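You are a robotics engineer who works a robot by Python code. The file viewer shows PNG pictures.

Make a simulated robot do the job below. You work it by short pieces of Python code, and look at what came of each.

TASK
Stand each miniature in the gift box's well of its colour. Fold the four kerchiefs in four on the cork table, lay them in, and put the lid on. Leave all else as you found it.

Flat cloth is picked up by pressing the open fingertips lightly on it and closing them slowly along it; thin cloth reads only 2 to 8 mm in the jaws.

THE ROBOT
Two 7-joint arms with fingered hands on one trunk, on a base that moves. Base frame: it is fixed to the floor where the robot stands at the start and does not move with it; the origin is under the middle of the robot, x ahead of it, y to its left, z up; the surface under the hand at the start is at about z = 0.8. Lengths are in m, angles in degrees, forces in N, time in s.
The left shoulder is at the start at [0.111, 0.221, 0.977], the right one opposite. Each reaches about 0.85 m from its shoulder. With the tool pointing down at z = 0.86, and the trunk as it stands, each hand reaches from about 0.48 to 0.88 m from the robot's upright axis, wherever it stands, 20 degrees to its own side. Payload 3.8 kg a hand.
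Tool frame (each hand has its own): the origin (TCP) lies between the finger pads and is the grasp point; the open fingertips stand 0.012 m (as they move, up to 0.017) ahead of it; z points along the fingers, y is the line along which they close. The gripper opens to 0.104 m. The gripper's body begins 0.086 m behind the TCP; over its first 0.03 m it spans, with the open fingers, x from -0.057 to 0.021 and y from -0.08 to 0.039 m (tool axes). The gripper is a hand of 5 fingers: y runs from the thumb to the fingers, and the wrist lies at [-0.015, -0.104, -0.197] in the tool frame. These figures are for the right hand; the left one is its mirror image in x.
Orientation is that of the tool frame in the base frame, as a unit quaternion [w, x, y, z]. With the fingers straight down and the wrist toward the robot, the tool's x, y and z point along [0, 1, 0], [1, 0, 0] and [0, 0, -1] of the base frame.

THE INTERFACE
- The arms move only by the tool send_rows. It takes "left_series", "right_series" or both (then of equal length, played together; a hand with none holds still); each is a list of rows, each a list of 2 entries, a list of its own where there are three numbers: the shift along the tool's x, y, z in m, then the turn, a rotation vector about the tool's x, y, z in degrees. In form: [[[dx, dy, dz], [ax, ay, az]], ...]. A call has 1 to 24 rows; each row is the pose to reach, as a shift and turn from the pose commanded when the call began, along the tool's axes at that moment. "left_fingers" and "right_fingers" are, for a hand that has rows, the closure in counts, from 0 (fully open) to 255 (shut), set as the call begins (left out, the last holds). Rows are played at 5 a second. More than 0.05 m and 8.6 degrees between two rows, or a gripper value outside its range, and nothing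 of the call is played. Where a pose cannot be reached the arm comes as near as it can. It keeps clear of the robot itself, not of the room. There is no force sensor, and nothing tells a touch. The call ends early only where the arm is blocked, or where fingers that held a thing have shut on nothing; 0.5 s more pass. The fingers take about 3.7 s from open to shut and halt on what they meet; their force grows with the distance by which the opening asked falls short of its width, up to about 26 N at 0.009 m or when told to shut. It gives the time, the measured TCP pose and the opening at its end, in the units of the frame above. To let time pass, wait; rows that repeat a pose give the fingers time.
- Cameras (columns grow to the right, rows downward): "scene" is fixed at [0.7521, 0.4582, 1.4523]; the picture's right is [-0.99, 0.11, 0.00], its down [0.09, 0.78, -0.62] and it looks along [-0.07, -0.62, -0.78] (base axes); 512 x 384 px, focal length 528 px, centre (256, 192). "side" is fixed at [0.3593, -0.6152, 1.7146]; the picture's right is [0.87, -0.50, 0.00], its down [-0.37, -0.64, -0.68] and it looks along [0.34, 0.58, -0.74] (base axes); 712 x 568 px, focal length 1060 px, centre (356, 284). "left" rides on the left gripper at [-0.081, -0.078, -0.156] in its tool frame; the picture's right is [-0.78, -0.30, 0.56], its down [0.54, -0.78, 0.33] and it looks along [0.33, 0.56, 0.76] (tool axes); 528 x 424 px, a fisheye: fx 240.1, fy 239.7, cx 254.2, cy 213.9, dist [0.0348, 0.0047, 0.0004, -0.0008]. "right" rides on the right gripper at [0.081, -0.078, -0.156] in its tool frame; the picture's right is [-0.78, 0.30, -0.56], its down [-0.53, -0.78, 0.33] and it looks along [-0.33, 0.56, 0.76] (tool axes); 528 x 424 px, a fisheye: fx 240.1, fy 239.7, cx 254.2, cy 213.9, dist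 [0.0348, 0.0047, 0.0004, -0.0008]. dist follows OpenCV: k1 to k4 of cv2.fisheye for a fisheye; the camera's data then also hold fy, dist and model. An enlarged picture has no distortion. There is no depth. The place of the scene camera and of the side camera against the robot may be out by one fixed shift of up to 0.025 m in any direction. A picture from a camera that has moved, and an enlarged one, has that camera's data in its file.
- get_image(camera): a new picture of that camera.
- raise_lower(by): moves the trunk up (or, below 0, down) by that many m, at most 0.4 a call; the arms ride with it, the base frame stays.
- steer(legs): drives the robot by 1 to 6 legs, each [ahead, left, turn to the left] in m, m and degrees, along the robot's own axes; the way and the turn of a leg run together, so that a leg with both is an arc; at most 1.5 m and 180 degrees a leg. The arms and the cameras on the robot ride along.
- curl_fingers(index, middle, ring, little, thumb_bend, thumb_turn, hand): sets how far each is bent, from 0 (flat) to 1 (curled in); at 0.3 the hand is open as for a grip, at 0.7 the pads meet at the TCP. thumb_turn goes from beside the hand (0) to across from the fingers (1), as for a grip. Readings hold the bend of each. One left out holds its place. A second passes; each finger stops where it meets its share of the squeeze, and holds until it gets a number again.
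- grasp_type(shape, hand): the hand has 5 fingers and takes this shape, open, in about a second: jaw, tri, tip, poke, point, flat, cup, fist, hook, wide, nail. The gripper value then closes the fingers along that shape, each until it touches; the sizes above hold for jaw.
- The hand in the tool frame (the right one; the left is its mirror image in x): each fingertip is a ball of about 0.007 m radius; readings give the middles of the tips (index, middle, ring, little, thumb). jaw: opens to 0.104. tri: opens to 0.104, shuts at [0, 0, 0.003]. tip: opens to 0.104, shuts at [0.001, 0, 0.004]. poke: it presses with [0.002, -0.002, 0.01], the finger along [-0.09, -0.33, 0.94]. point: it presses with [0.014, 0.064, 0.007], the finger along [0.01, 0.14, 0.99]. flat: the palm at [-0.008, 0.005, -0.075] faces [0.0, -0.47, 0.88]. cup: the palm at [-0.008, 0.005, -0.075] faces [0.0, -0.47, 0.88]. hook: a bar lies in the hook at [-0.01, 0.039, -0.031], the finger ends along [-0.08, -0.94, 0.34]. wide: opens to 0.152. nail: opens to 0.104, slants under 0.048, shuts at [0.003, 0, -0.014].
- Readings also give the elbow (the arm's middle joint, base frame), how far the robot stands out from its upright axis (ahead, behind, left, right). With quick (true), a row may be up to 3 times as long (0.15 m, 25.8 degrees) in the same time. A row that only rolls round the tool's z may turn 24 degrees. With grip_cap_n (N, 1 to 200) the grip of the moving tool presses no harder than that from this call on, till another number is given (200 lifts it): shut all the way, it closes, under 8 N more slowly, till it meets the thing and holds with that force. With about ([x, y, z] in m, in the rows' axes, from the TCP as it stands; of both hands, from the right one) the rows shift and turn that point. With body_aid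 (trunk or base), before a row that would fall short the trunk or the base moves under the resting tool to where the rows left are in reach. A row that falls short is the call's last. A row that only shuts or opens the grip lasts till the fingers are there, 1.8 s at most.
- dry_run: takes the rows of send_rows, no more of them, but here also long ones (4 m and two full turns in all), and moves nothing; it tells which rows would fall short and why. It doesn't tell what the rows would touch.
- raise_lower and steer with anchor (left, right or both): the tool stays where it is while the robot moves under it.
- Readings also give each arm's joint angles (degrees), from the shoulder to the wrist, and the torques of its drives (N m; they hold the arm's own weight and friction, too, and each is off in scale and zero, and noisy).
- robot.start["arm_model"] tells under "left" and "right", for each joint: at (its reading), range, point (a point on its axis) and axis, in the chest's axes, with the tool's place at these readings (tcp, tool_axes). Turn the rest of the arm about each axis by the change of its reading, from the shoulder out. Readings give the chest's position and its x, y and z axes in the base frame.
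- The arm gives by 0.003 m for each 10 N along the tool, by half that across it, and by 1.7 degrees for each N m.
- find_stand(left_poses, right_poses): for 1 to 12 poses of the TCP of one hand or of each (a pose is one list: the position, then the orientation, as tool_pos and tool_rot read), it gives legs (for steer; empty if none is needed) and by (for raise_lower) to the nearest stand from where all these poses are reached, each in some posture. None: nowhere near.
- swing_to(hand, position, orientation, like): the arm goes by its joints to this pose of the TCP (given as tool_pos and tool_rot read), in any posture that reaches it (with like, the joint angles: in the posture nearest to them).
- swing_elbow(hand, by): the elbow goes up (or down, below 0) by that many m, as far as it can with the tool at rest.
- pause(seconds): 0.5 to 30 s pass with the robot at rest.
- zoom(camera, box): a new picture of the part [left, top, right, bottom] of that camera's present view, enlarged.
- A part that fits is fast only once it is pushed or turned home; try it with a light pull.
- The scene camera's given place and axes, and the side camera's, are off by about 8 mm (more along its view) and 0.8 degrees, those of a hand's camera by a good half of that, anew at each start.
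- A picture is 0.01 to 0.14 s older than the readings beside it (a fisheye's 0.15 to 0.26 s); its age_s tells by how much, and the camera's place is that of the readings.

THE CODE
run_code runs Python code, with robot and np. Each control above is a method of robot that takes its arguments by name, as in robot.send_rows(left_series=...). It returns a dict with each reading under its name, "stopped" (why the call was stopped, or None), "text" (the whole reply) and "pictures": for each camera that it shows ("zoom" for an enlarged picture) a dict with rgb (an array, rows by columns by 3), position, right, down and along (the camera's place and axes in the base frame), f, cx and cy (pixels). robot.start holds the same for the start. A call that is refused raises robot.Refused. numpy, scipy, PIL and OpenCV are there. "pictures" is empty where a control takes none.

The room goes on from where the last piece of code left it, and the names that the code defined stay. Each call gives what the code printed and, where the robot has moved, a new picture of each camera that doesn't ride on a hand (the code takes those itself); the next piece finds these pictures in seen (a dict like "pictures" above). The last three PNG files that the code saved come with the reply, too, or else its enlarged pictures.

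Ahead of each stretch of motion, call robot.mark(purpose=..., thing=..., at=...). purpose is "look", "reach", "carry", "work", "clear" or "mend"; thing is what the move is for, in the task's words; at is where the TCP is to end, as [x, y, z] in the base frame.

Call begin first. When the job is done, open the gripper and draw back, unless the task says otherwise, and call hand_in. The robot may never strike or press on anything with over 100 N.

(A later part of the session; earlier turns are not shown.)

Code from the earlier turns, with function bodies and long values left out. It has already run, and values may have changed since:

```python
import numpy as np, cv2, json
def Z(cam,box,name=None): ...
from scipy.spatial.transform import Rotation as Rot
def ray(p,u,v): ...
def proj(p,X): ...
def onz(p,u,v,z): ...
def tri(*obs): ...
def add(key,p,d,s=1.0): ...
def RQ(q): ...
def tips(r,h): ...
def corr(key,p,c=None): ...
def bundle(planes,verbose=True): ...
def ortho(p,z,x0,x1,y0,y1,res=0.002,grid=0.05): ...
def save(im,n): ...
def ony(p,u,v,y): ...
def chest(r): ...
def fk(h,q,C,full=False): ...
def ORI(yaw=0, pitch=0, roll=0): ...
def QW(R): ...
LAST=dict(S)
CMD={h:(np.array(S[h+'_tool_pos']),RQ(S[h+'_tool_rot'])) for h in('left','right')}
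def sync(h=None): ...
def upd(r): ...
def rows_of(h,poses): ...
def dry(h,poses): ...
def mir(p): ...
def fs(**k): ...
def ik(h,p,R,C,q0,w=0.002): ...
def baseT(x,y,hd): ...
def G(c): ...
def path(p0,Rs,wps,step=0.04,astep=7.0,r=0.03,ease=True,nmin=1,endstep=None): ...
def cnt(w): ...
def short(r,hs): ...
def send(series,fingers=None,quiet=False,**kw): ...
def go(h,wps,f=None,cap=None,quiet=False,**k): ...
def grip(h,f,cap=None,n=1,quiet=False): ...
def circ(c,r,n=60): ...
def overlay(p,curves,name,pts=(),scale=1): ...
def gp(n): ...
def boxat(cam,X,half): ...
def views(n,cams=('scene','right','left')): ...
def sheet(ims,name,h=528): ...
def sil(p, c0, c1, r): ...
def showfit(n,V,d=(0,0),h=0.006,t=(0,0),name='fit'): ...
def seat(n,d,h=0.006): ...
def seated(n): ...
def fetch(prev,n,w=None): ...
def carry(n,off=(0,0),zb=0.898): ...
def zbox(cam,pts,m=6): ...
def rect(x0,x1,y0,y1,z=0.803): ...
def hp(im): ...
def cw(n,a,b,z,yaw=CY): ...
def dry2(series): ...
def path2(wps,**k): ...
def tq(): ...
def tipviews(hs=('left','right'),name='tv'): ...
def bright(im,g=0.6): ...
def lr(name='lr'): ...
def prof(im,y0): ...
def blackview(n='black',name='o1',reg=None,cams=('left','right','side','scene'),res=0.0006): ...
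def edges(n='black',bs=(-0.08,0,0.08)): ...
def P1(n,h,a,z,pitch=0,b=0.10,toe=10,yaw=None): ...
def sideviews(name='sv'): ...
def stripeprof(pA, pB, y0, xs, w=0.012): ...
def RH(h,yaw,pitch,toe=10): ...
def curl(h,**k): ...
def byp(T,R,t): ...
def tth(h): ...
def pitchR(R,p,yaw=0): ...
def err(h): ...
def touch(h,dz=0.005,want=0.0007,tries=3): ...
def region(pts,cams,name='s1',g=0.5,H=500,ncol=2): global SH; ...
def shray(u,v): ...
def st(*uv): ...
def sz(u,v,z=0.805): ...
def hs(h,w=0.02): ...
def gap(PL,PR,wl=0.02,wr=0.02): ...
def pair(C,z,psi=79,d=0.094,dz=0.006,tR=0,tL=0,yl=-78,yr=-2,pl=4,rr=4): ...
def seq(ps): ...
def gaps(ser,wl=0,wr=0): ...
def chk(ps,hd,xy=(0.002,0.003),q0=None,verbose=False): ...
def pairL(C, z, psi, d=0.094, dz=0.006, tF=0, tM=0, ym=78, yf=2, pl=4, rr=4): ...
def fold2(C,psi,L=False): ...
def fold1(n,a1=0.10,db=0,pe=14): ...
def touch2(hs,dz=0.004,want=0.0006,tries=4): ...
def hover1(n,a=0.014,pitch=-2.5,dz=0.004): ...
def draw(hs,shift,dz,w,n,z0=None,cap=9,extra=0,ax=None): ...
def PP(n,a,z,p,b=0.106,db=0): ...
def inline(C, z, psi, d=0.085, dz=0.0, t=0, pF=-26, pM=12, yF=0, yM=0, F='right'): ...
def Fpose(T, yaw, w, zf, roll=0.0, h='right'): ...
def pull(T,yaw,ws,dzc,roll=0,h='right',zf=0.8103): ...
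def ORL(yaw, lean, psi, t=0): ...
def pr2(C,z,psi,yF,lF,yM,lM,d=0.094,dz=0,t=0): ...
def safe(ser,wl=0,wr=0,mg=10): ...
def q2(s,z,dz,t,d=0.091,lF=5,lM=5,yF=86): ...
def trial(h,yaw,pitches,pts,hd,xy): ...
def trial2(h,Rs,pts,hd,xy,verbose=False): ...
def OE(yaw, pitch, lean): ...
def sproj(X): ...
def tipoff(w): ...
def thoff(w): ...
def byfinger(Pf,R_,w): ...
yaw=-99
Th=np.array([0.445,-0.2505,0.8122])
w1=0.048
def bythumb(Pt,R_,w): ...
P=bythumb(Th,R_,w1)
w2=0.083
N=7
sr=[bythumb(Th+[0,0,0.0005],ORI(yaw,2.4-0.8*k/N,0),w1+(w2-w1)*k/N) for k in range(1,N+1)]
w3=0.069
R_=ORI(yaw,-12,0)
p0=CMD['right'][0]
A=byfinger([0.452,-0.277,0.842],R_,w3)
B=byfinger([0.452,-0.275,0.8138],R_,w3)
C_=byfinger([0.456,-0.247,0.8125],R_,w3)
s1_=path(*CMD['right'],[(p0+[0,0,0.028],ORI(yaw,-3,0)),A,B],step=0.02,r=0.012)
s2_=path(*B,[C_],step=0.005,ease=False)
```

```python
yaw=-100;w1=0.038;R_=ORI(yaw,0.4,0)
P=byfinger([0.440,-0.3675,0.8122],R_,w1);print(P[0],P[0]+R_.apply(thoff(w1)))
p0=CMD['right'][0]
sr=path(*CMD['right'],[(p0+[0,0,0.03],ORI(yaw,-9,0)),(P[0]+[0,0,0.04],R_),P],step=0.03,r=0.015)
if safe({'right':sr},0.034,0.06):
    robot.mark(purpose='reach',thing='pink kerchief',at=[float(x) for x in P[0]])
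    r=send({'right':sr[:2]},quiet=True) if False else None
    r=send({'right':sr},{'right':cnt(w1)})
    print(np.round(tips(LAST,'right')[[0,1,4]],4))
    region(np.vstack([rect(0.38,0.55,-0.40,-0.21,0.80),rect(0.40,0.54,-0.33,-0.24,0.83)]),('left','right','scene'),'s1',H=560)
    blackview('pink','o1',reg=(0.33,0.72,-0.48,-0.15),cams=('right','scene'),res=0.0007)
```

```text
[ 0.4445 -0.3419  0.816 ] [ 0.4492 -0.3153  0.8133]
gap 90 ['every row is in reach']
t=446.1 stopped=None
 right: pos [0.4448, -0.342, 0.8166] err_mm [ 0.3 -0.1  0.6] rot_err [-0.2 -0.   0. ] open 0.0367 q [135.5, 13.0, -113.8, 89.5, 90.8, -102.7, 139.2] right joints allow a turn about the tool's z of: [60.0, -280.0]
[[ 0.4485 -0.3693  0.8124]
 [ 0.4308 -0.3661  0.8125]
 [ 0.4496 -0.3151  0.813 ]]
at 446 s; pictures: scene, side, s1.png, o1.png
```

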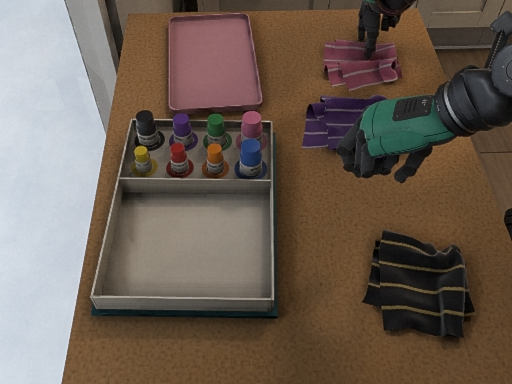

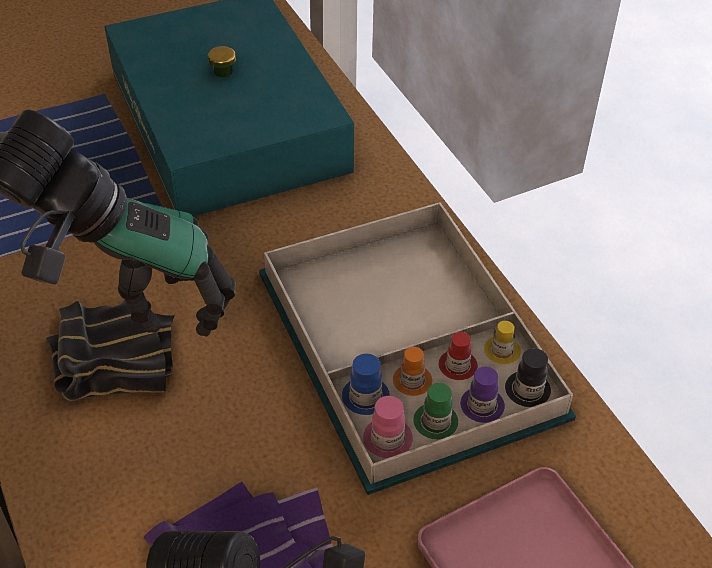

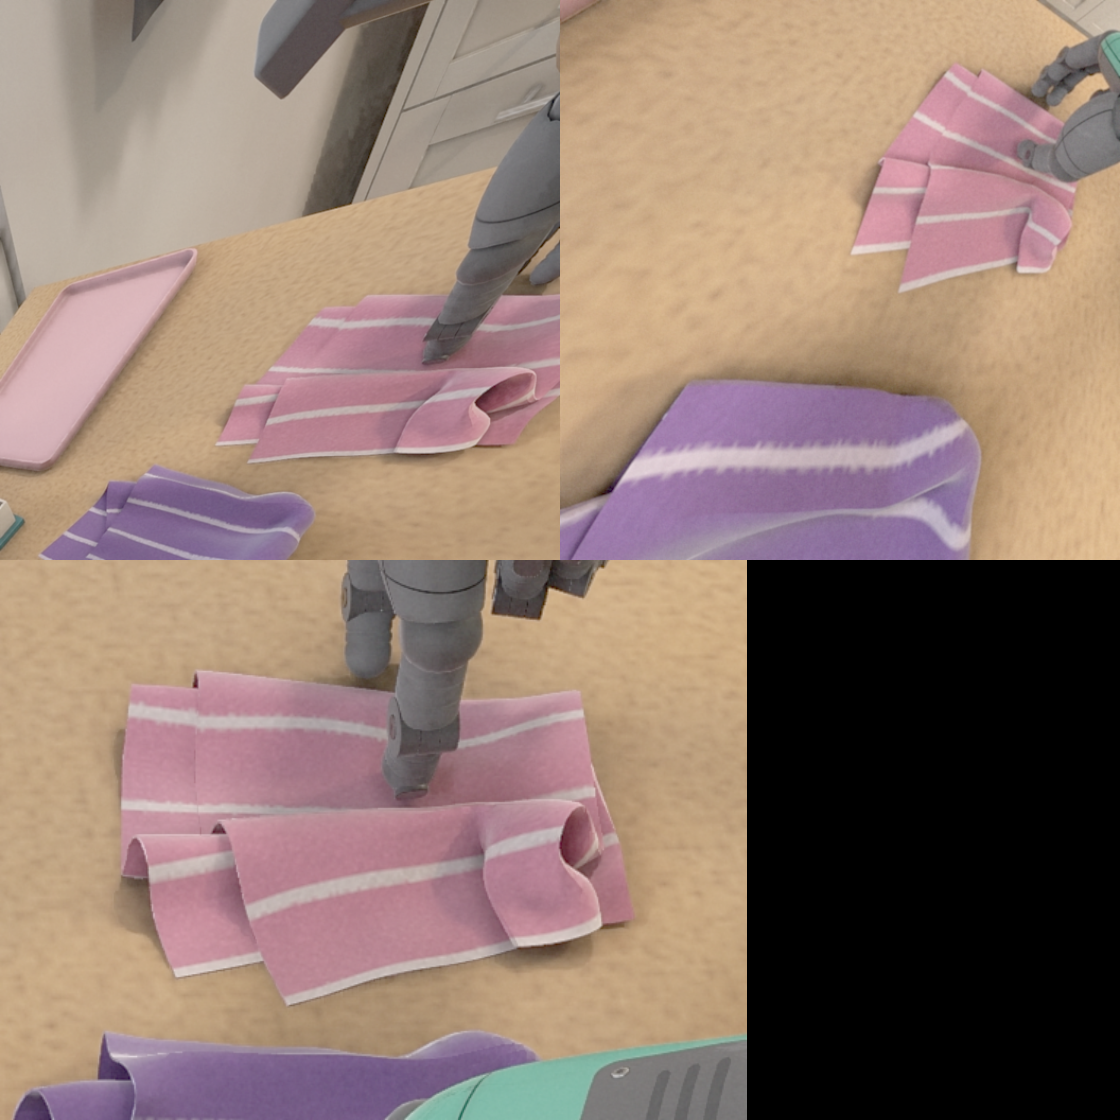

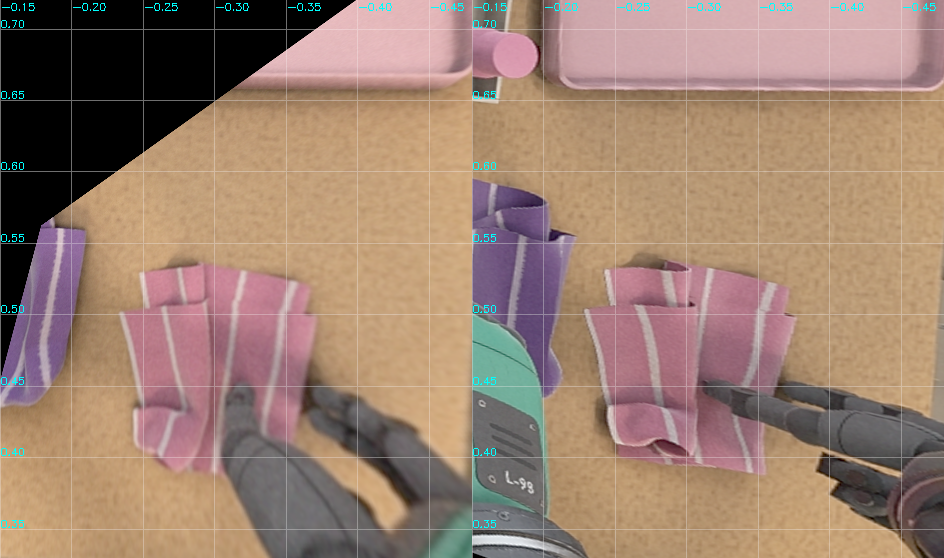

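```python
Pf=np.array([0.440,-0.3672,0.8122]);N=6;w2=0.008
sr=[byfinger(Pf+[0,0,0.0003],R_,0.0367+(w2-0.0367)*k/N) for k in range(1,N+1)]
robot.mark(purpose='reach',thing='pink kerchief',at=[float(x) for x in sr[-1][0]])
r=send({'right':sr},{'right':cnt(w2)},grip_cap_n=9)
print(np.round(tips(LAST,'right')[[0,1,4]],4))
region(np.vstack([rect(0.38,0.55,-0.39,-0.25,0.80),rect(0.40,0.54,-0.36,-0.26,0.84)]),('right','scene'),'s1',H=600)
```

```text
t=447.8 stopped=None
 right: pos [0.4425, -0.3562, 0.8171] err_mm [0.6 0.1 0.7] rot_err [-0.2 -0.   0.1] open 0.0086 q [137.1, 14.7, -115.3, 90.3, 91.1, -101.6, 137.9] right joints allow a turn about the tool's z of: [60.0, -280.0]
[[ 0.4487 -0.3658  0.814 ]
 [ 0.4322 -0.3621  0.8149]
 [ 0.4451 -0.3508  0.8154]]
at 448 s; pictures: scene, side, s1.png
```

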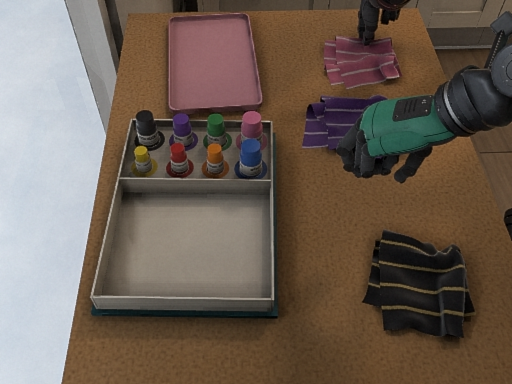

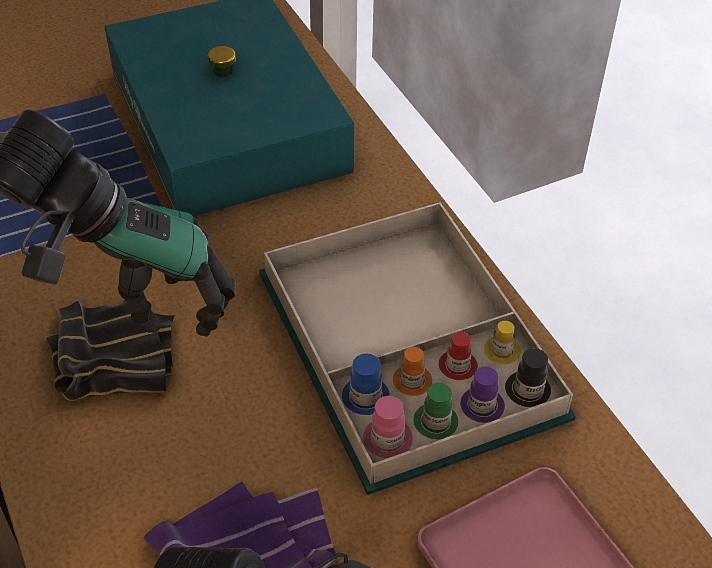

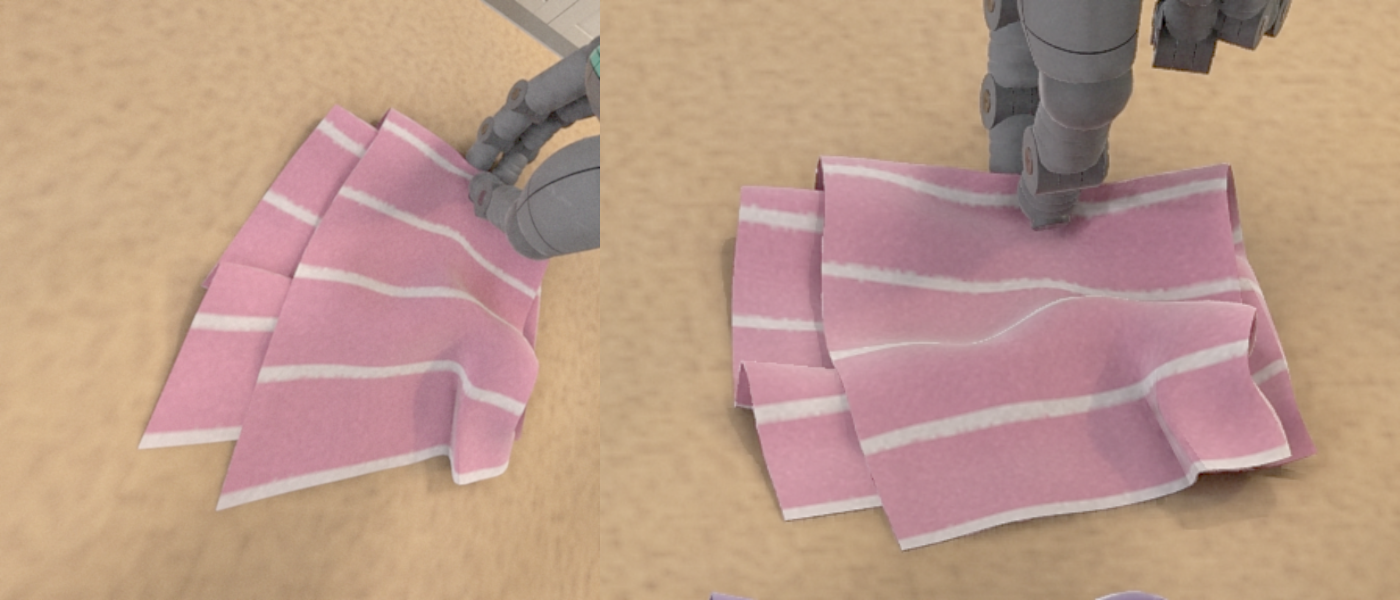

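```python
r=grip('right',255,cap=14,n=2)
p0,R_=CMD['right']
sr=path(p0,R_,[(p0+[0.002,0.012,0.05],R_)],step=0.015)
robot.mark(purpose='carry',thing='pink kerchief',at=[float(x) for x in sr[-1][0]])
r=send({'right':sr})
region(np.vstack([rect(0.38,0.55,-0.39,-0.25,0.80),rect(0.40,0.54,-0.36,-0.26,0.88)]),('left','right','scene'),'s1',H=560)
```

```text
t=448.5 stopped=None
 right: pos [0.4425, -0.3562, 0.8171] err_mm [0.6 0.1 0.7] rot_err [-0.2 -0.   0. ] open 0.0059 q [137.1, 14.7, -115.3, 90.3, 91.1, -101.6, 138.0] right joints allow a turn about the tool's z of: [60.0, -280.0]
t=450.2 stopped=None
 right: pos [0.444, -0.3442, 0.8668] err_mm [0.1 0.1 0.4] rot_err [-0.2 -0.   0. ] open 0.0047 q [143.4, 12.3, -115.4, 87.9, 97.1, -103.3, 135.1] right joints allow a turn about the tool's z of: [60.0, -250.0]
at 450 s; pictures: scene, side, s1.png
```

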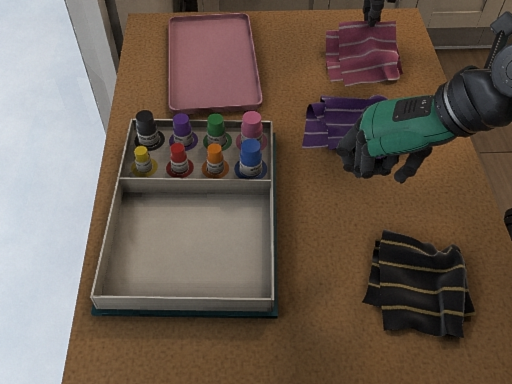

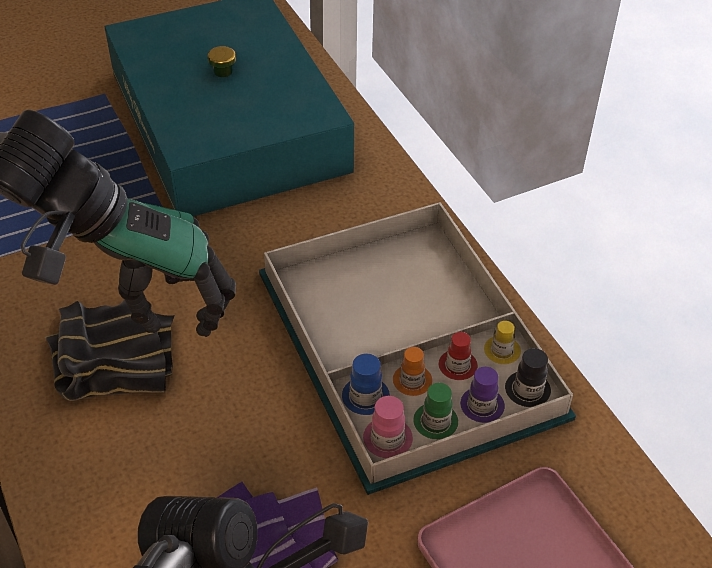

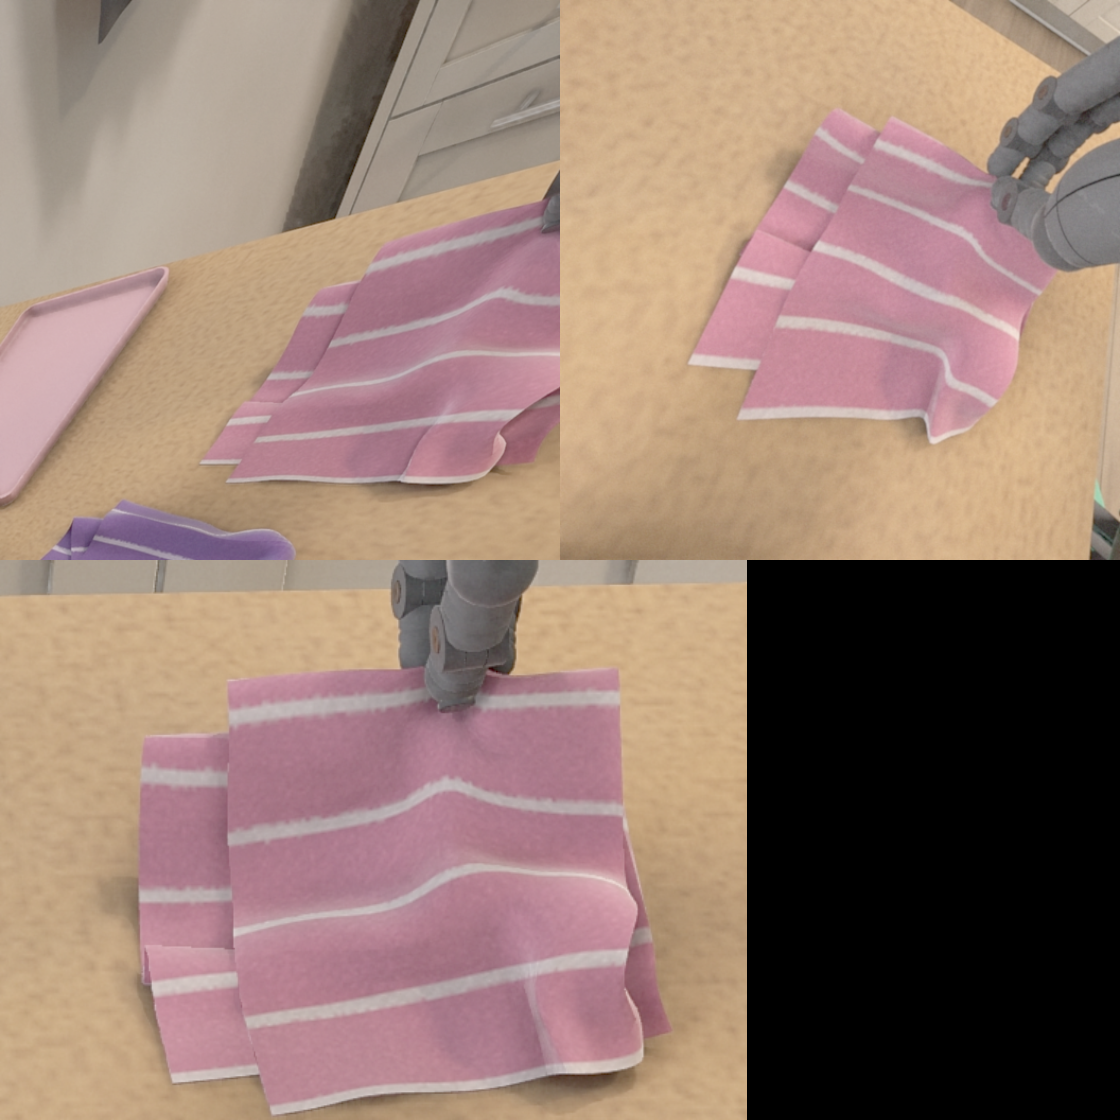

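```python
w=[(np.array([0.455,-0.295,0.935]),ORI(-98,0,0)),(np.array([0.50,-0.30,0.968]),ORI(-75,2,0)),(np.array([0.632,-0.335,0.958]),ORI(0,8,0))]
sr=path(*CMD['right'],w,step=0.025,astep=7)
print(len(sr))
if safe({'right':sr},0.034,0):
    robot.mark(purpose='carry',thing='pink kerchief',at=[float(x) for x in w[-1][0]])
    r=send({'right':sr})
    region(np.vstack([rect(0.57,0.68,-0.42,-0.23,0.80),rect(0.60,0.66,-0.42,-0.23,0.97)]),('left','right','scene','side'),'s1',H=560)
```

```text
19
gap 141 ['every row is in reach']
t=454.5 stopped=None
 right: pos [0.6323, -0.3351, 0.9578] err_mm [ 0.3 -0.1 -0.2] rot_err [ 0.  -0.1 -0. ] open 0.0043 q [131.4, 14.0, -96.4, 59.7, 93.7, -56.0, 20.2] right joints allow a turn about the tool's z of: [70.0, -40.0]
at 455 s; pictures: scene, side, s1.png
```

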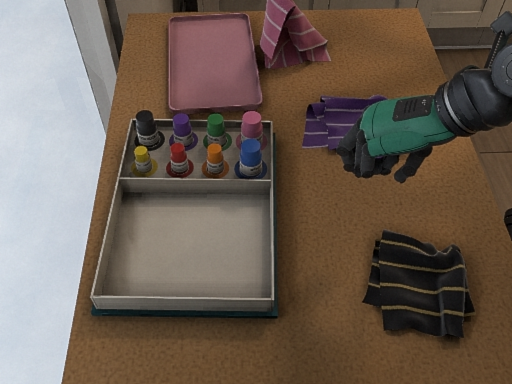

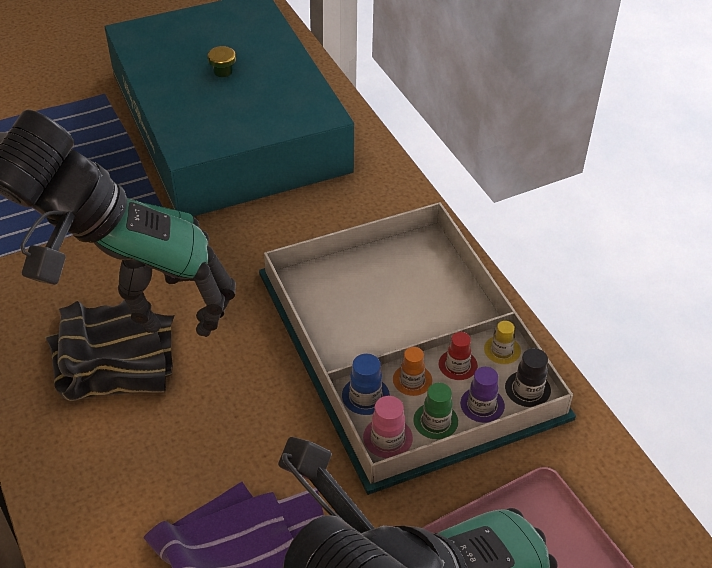

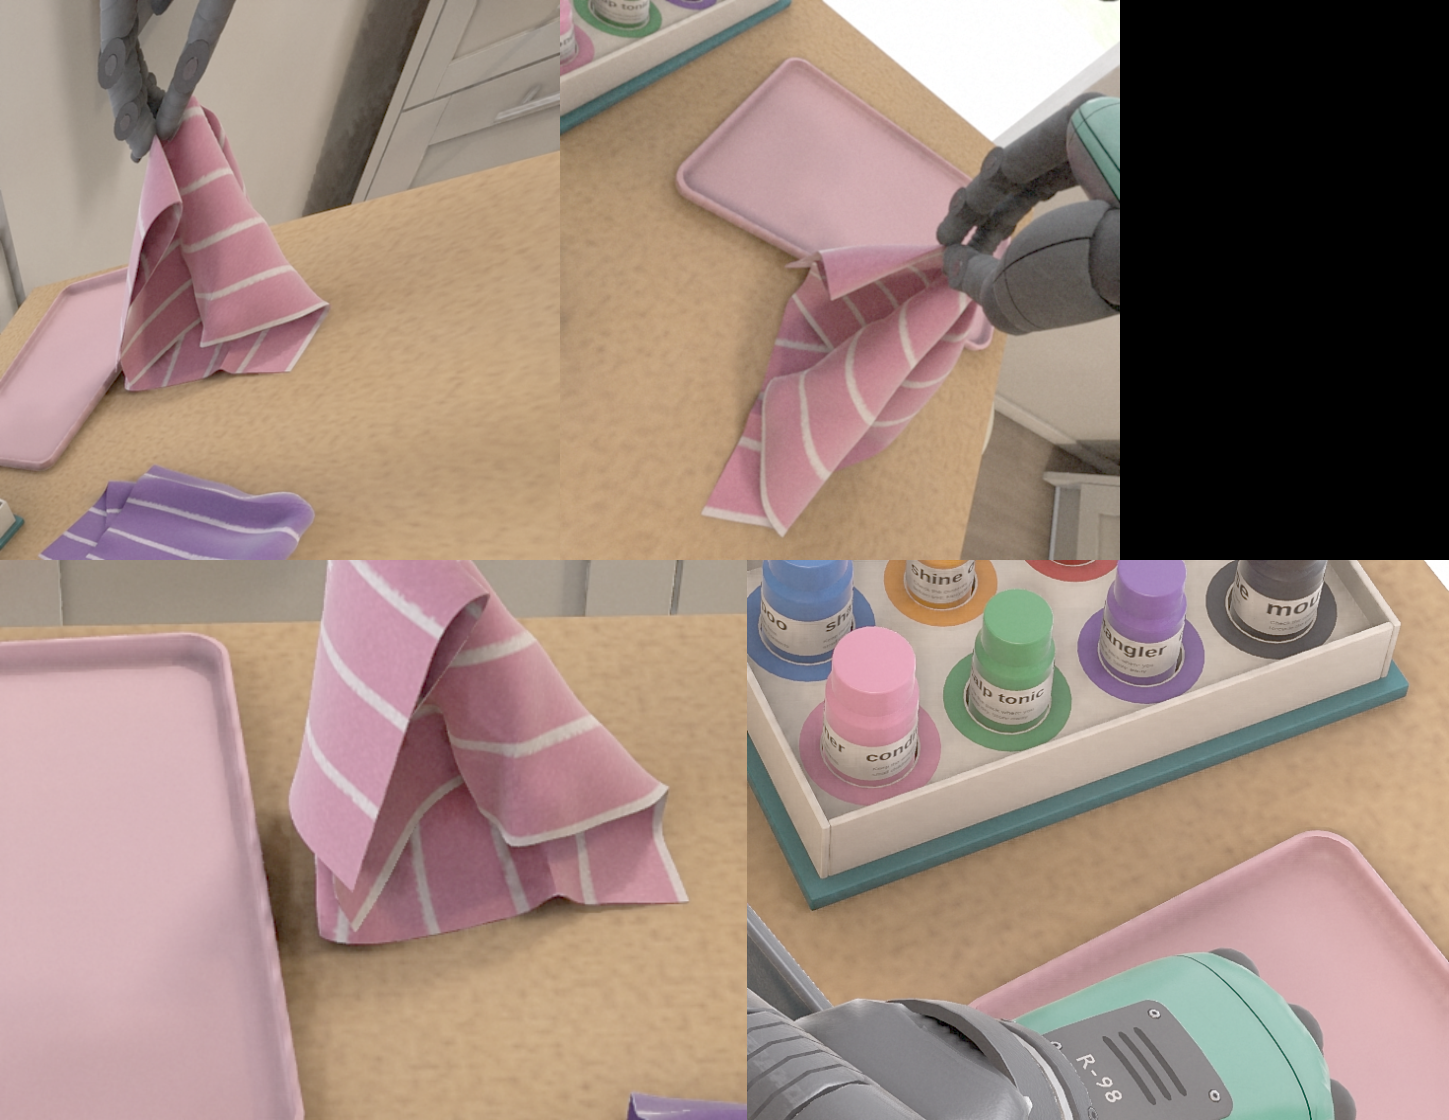

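```python
for k,uv in {'inner corner(trailing)':((291,371),(703,514),(688,901)),'outer corner (thumb side)':((203,345),(764,378),(507,843)),'E2?':((328,304),(783,535),(667,788)),'outer roll end':((180,205),(829,299),(487,597)),'inner F':((127,389),(322,940))}.items():
    print(k,st(*uv))
region(np.vstack([rect(0.52,0.68,-0.40,-0.27,0.80),rect(0.58,0.66,-0.40,-0.28,0.97)]),('left','right'),'s1',H=900)
```

```text
inner corner(trailing) (array([ 0.5191, -0.3157,  0.8016]), [np.float64(2.0), np.float64(0.9), np.float64(1.4)])
outer corner (thumb side) (array([ 0.5805, -0.3067,  0.8359]), [np.float64(0.9), np.float64(1.8), np.float64(2.6)])
E2? (array([ 0.521 , -0.3539,  0.819 ]), [np.float64(2.9), np.float64(1.6), np.float64(1.5)])
outer roll end (array([ 0.5976, -0.2958,  0.9328]), [np.float64(1.9), np.float64(0.8), np.float64(1.2)])
inner F (array([ 0.6417, -0.306 ,  0.8029]), [np.float64(1.3), np.float64(1.3)])
at 455 s; pictures: s1.png
```

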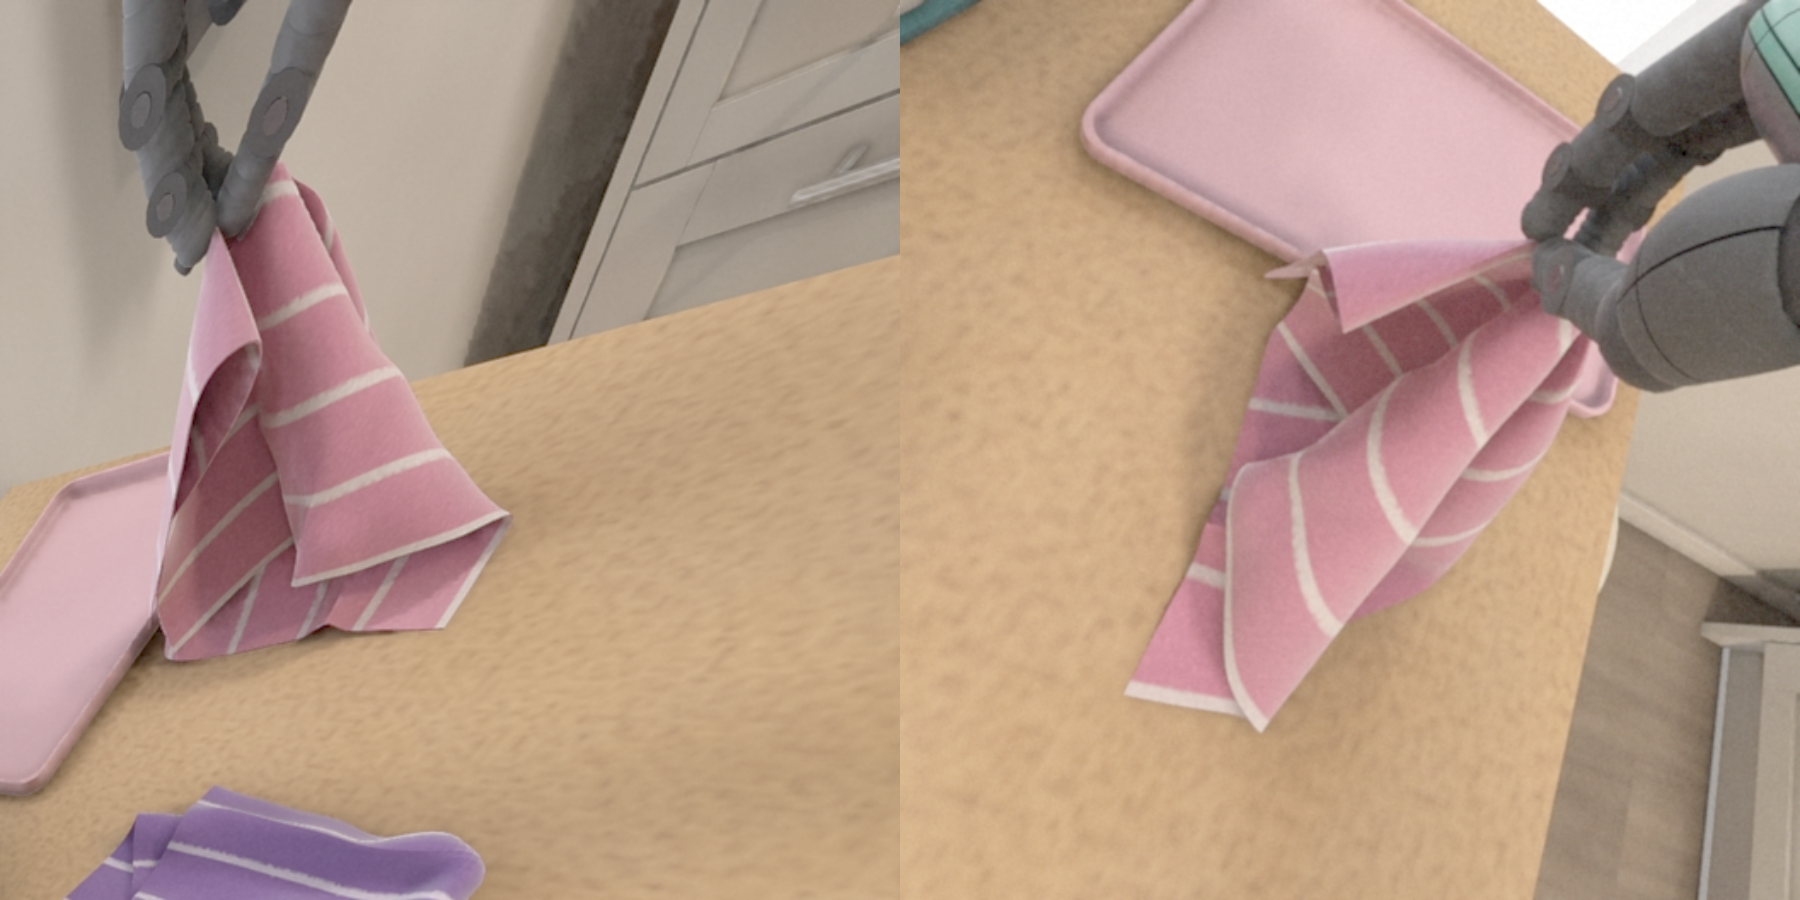

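```python
w=[(np.array([0.575,-0.345,0.955]),ORI(-15,6,0)),(np.array([0.50,-0.385,0.89]),ORI(-35,5,0)),(np.array([0.44,-0.41,0.835]),ORI(-50,5,0))]
sr=path(*CMD['right'],w,step=0.022)
if safe({'right':sr},0.034,0):
    robot.mark(purpose='mend',thing='pink kerchief',at=[float(x) for x in w[-1][0]])
    r=send({'right':sr})
    region(np.vstack([rect(0.40,0.66,-0.46,-0.25,0.80),rect(0.42,0.6,-0.44,-0.28,0.85)]),('left','right','scene'),'s1',H=600)
    blackview('pink','o1',reg=(0.33,0.70,-0.50,-0.20),cams=('right','scene'),res=0.0006)
```

```text
gap 209 ['every row is in reach']
t=457.6 stopped=None
 right: pos [0.4406, -0.4101, 0.8354] err_mm [ 0.6 -0.1  0.4] rot_err [-0.  -0.3 -0.1] open 0.0043 q [140.9, 39.1, -116.1, 112.5, 66.2, -77.5, 97.0] right joints allow a turn about the tool's z of: [120.0, -230.0]
at 458 s; pictures: scene, side, s1.png, o1.png
```

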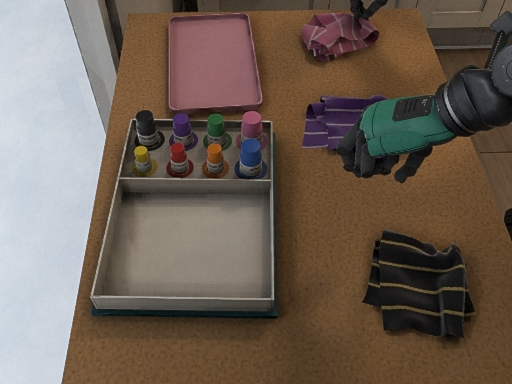

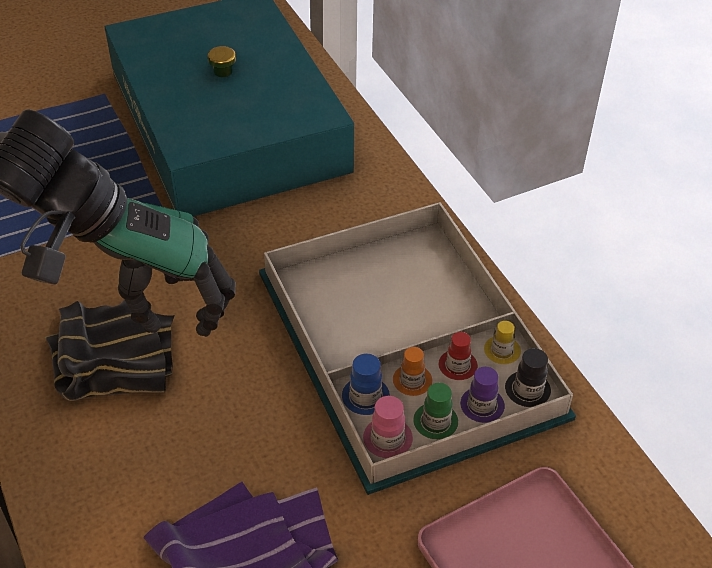

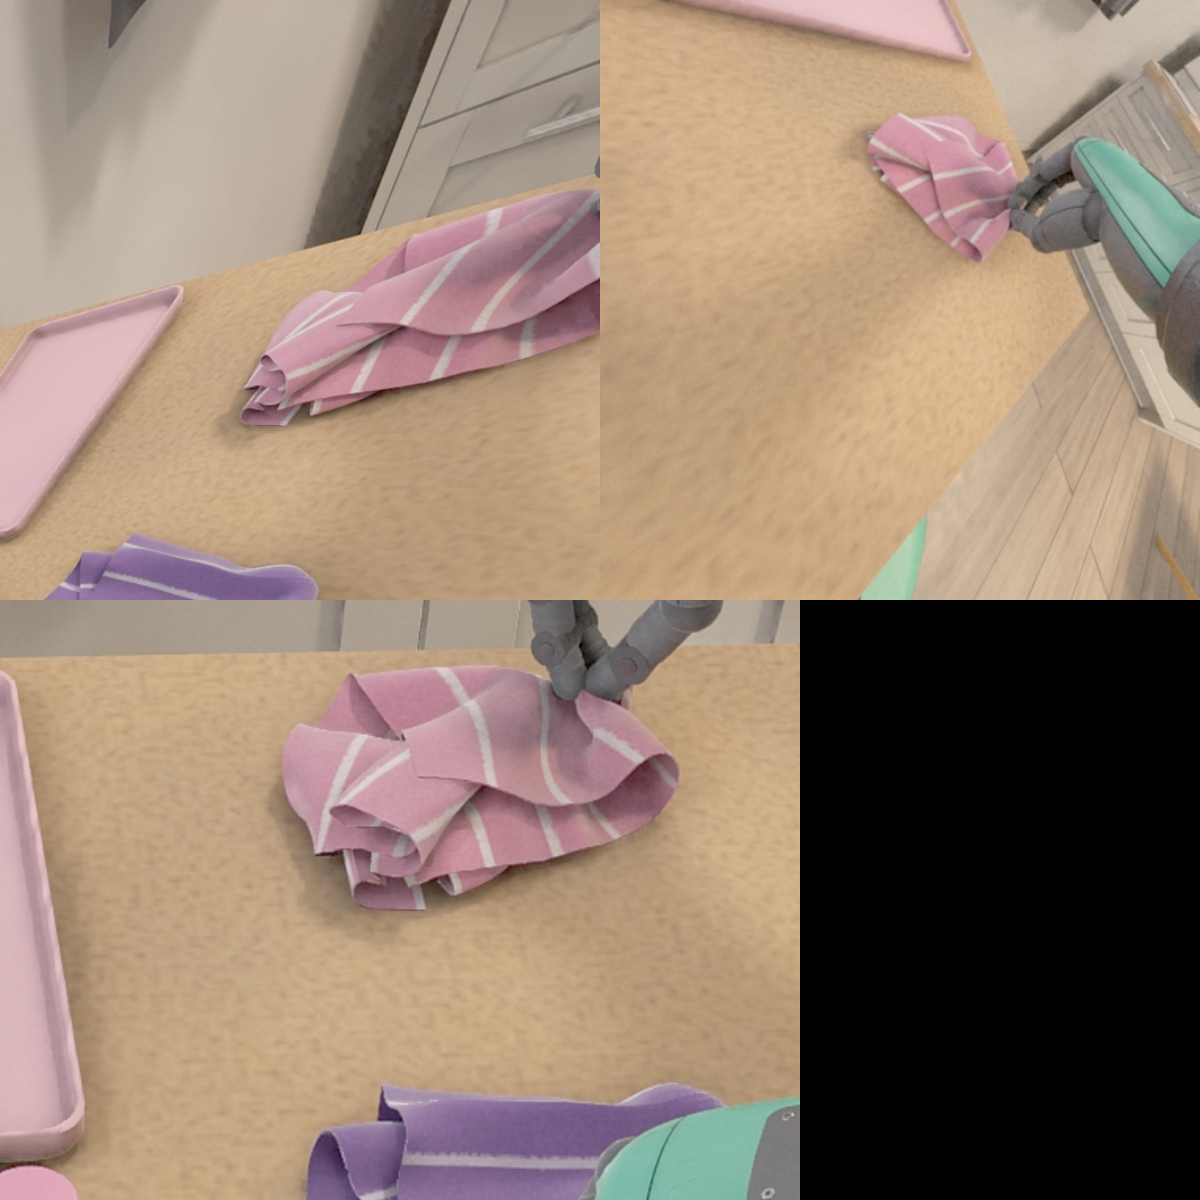

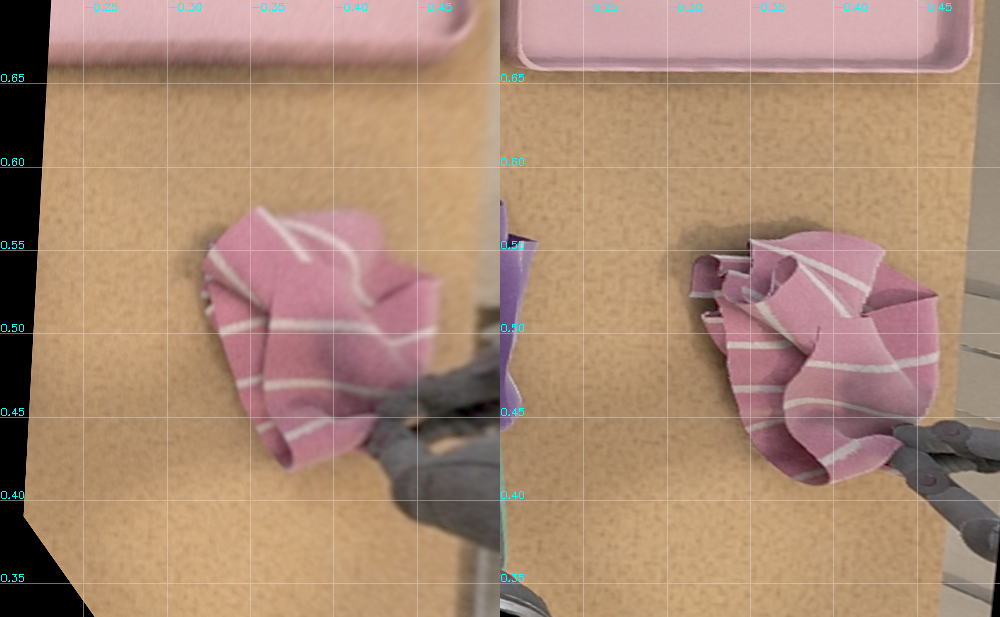

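```python
region(np.vstack([rect(0.42,0.57,-0.43,-0.31,0.80),rect(0.44,0.55,-0.42,-0.33,0.85)]),('left','right','scene'),'s1',H=700)
```

```text
at 458 s; pictures: s1.png
```

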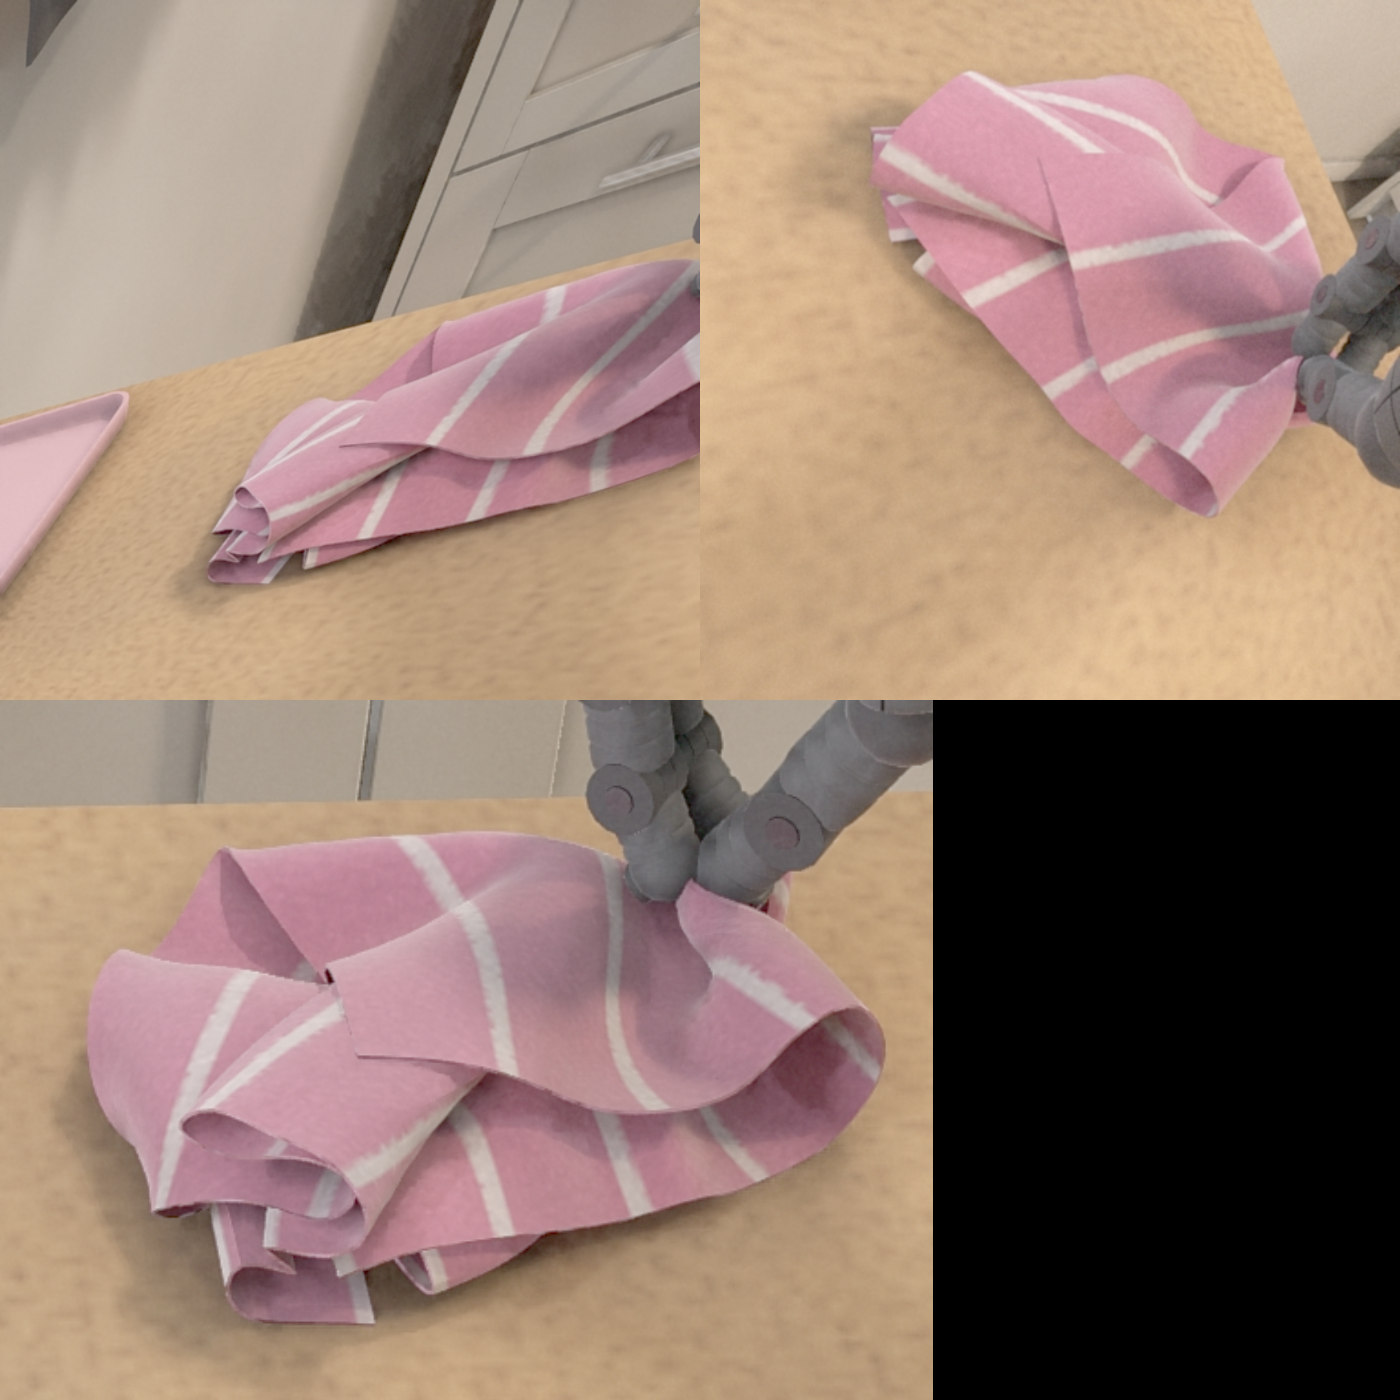

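```python
K={'Co1':((340,446),(1039,156),(357,1055)),'s1':((431,445),(1072,263),(507,1072)),'s2':((529,455),(1104,378),(657,1110)),'s3':((1183,457),(808,1025)),'s4':((1213,514),(877,1075)),
's5':((598,491),(1125,467),(760,1178)),'s6':((476,521),(1046,396),(640,1215)),'s7':((366,539),(969,305),(505,1235)),'Co2':((260,561),(887,199),(338,1275)),'Ci2':((270,583),(890,240),(375,1322)),'roll':((274,516),(884,152),(355,1180))}
for k,uv in K.items(): print(k,st(*uv))
```

```text
Co1 (array([ 0.524 , -0.3506,  0.8356]), [np.float64(2.8), np.float64(2.5), np.float64(2.6)])
s1 (array([ 0.4954, -0.351 ,  0.8289]), [np.float64(2.8), np.float64(2.0), np.float64(2.6)])
s2 (array([ 0.4657, -0.352 ,  0.8176]), [np.float64(3.1), np.float64(1.6), np.float64(2.7)])
s3 (array([ 0.4362, -0.3593,  0.8301]), [np.float64(1.4), np.float64(1.4)])
s4 (array([ 0.4167, -0.3703,  0.8098]), [np.float64(1.5), np.float64(1.5)])
s5 (array([ 0.4416, -0.3558,  0.7974]), [np.float64(3.2), np.float64(1.3), np.float64(2.6)])
s6 (array([ 0.4684, -0.3415,  0.8021]), [np.float64(2.6), np.float64(1.4), np.float64(2.4)])
s7 (array([ 0.4974, -0.3298,  0.8088]), [np.float64(2.7), np.float64(1.7), np.float64(2.5)])
Co2 (array([ 0.5301, -0.3204,  0.8105]), [np.float64(2.2), np.float64(1.8), np.float64(2.2)])
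Ci2 (array([ 0.5228, -0.3193,  0.8   ]), [np.float64(2.5), np.float64(2.3), np.float64(2.7)])
roll (array([ 0.5302, -0.3188,  0.8327]), [np.float64(2.3), np.float64(2.3), np.float64(2.6)])
at 458 s; pictures: none, as the robot has not moved
```

```python
w=[(np.array([0.48,-0.385,0.93]),ORI(-42,10,0)),(np.array([0.50,-0.37,1.085]),ORI(-25,28,0))]
sr=path(*CMD['right'],w,step=0.035)
if safe({'right':sr},0.034,0):
    robot.mark(purpose='mend',thing='pink kerchief',at=[float(x) for x in w[-1][0]])
    r=send({'right':sr})
    region(np.vstack([rect(0.43,0.57,-0.44,-0.30,0.82),rect(0.45,0.55,-0.42,-0.32,1.05)]),('left','right','scene'),'s1',H=700)
```

```text
gap 200 ['every row is in reach']
t=460.0 stopped=None
 right: pos [0.5005, -0.3689, 1.0856] err_mm [0.5 1.1 0.6] rot_err [-0.3  0.  -0.2] open 0.0031 q [152.8, 37.9, -98.8, 103.2, 67.3, -69.3, 68.1] right joints allow a turn about the tool's z of: [120.0, -140.0]
at 461 s; pictures: scene, side, s1.png
```

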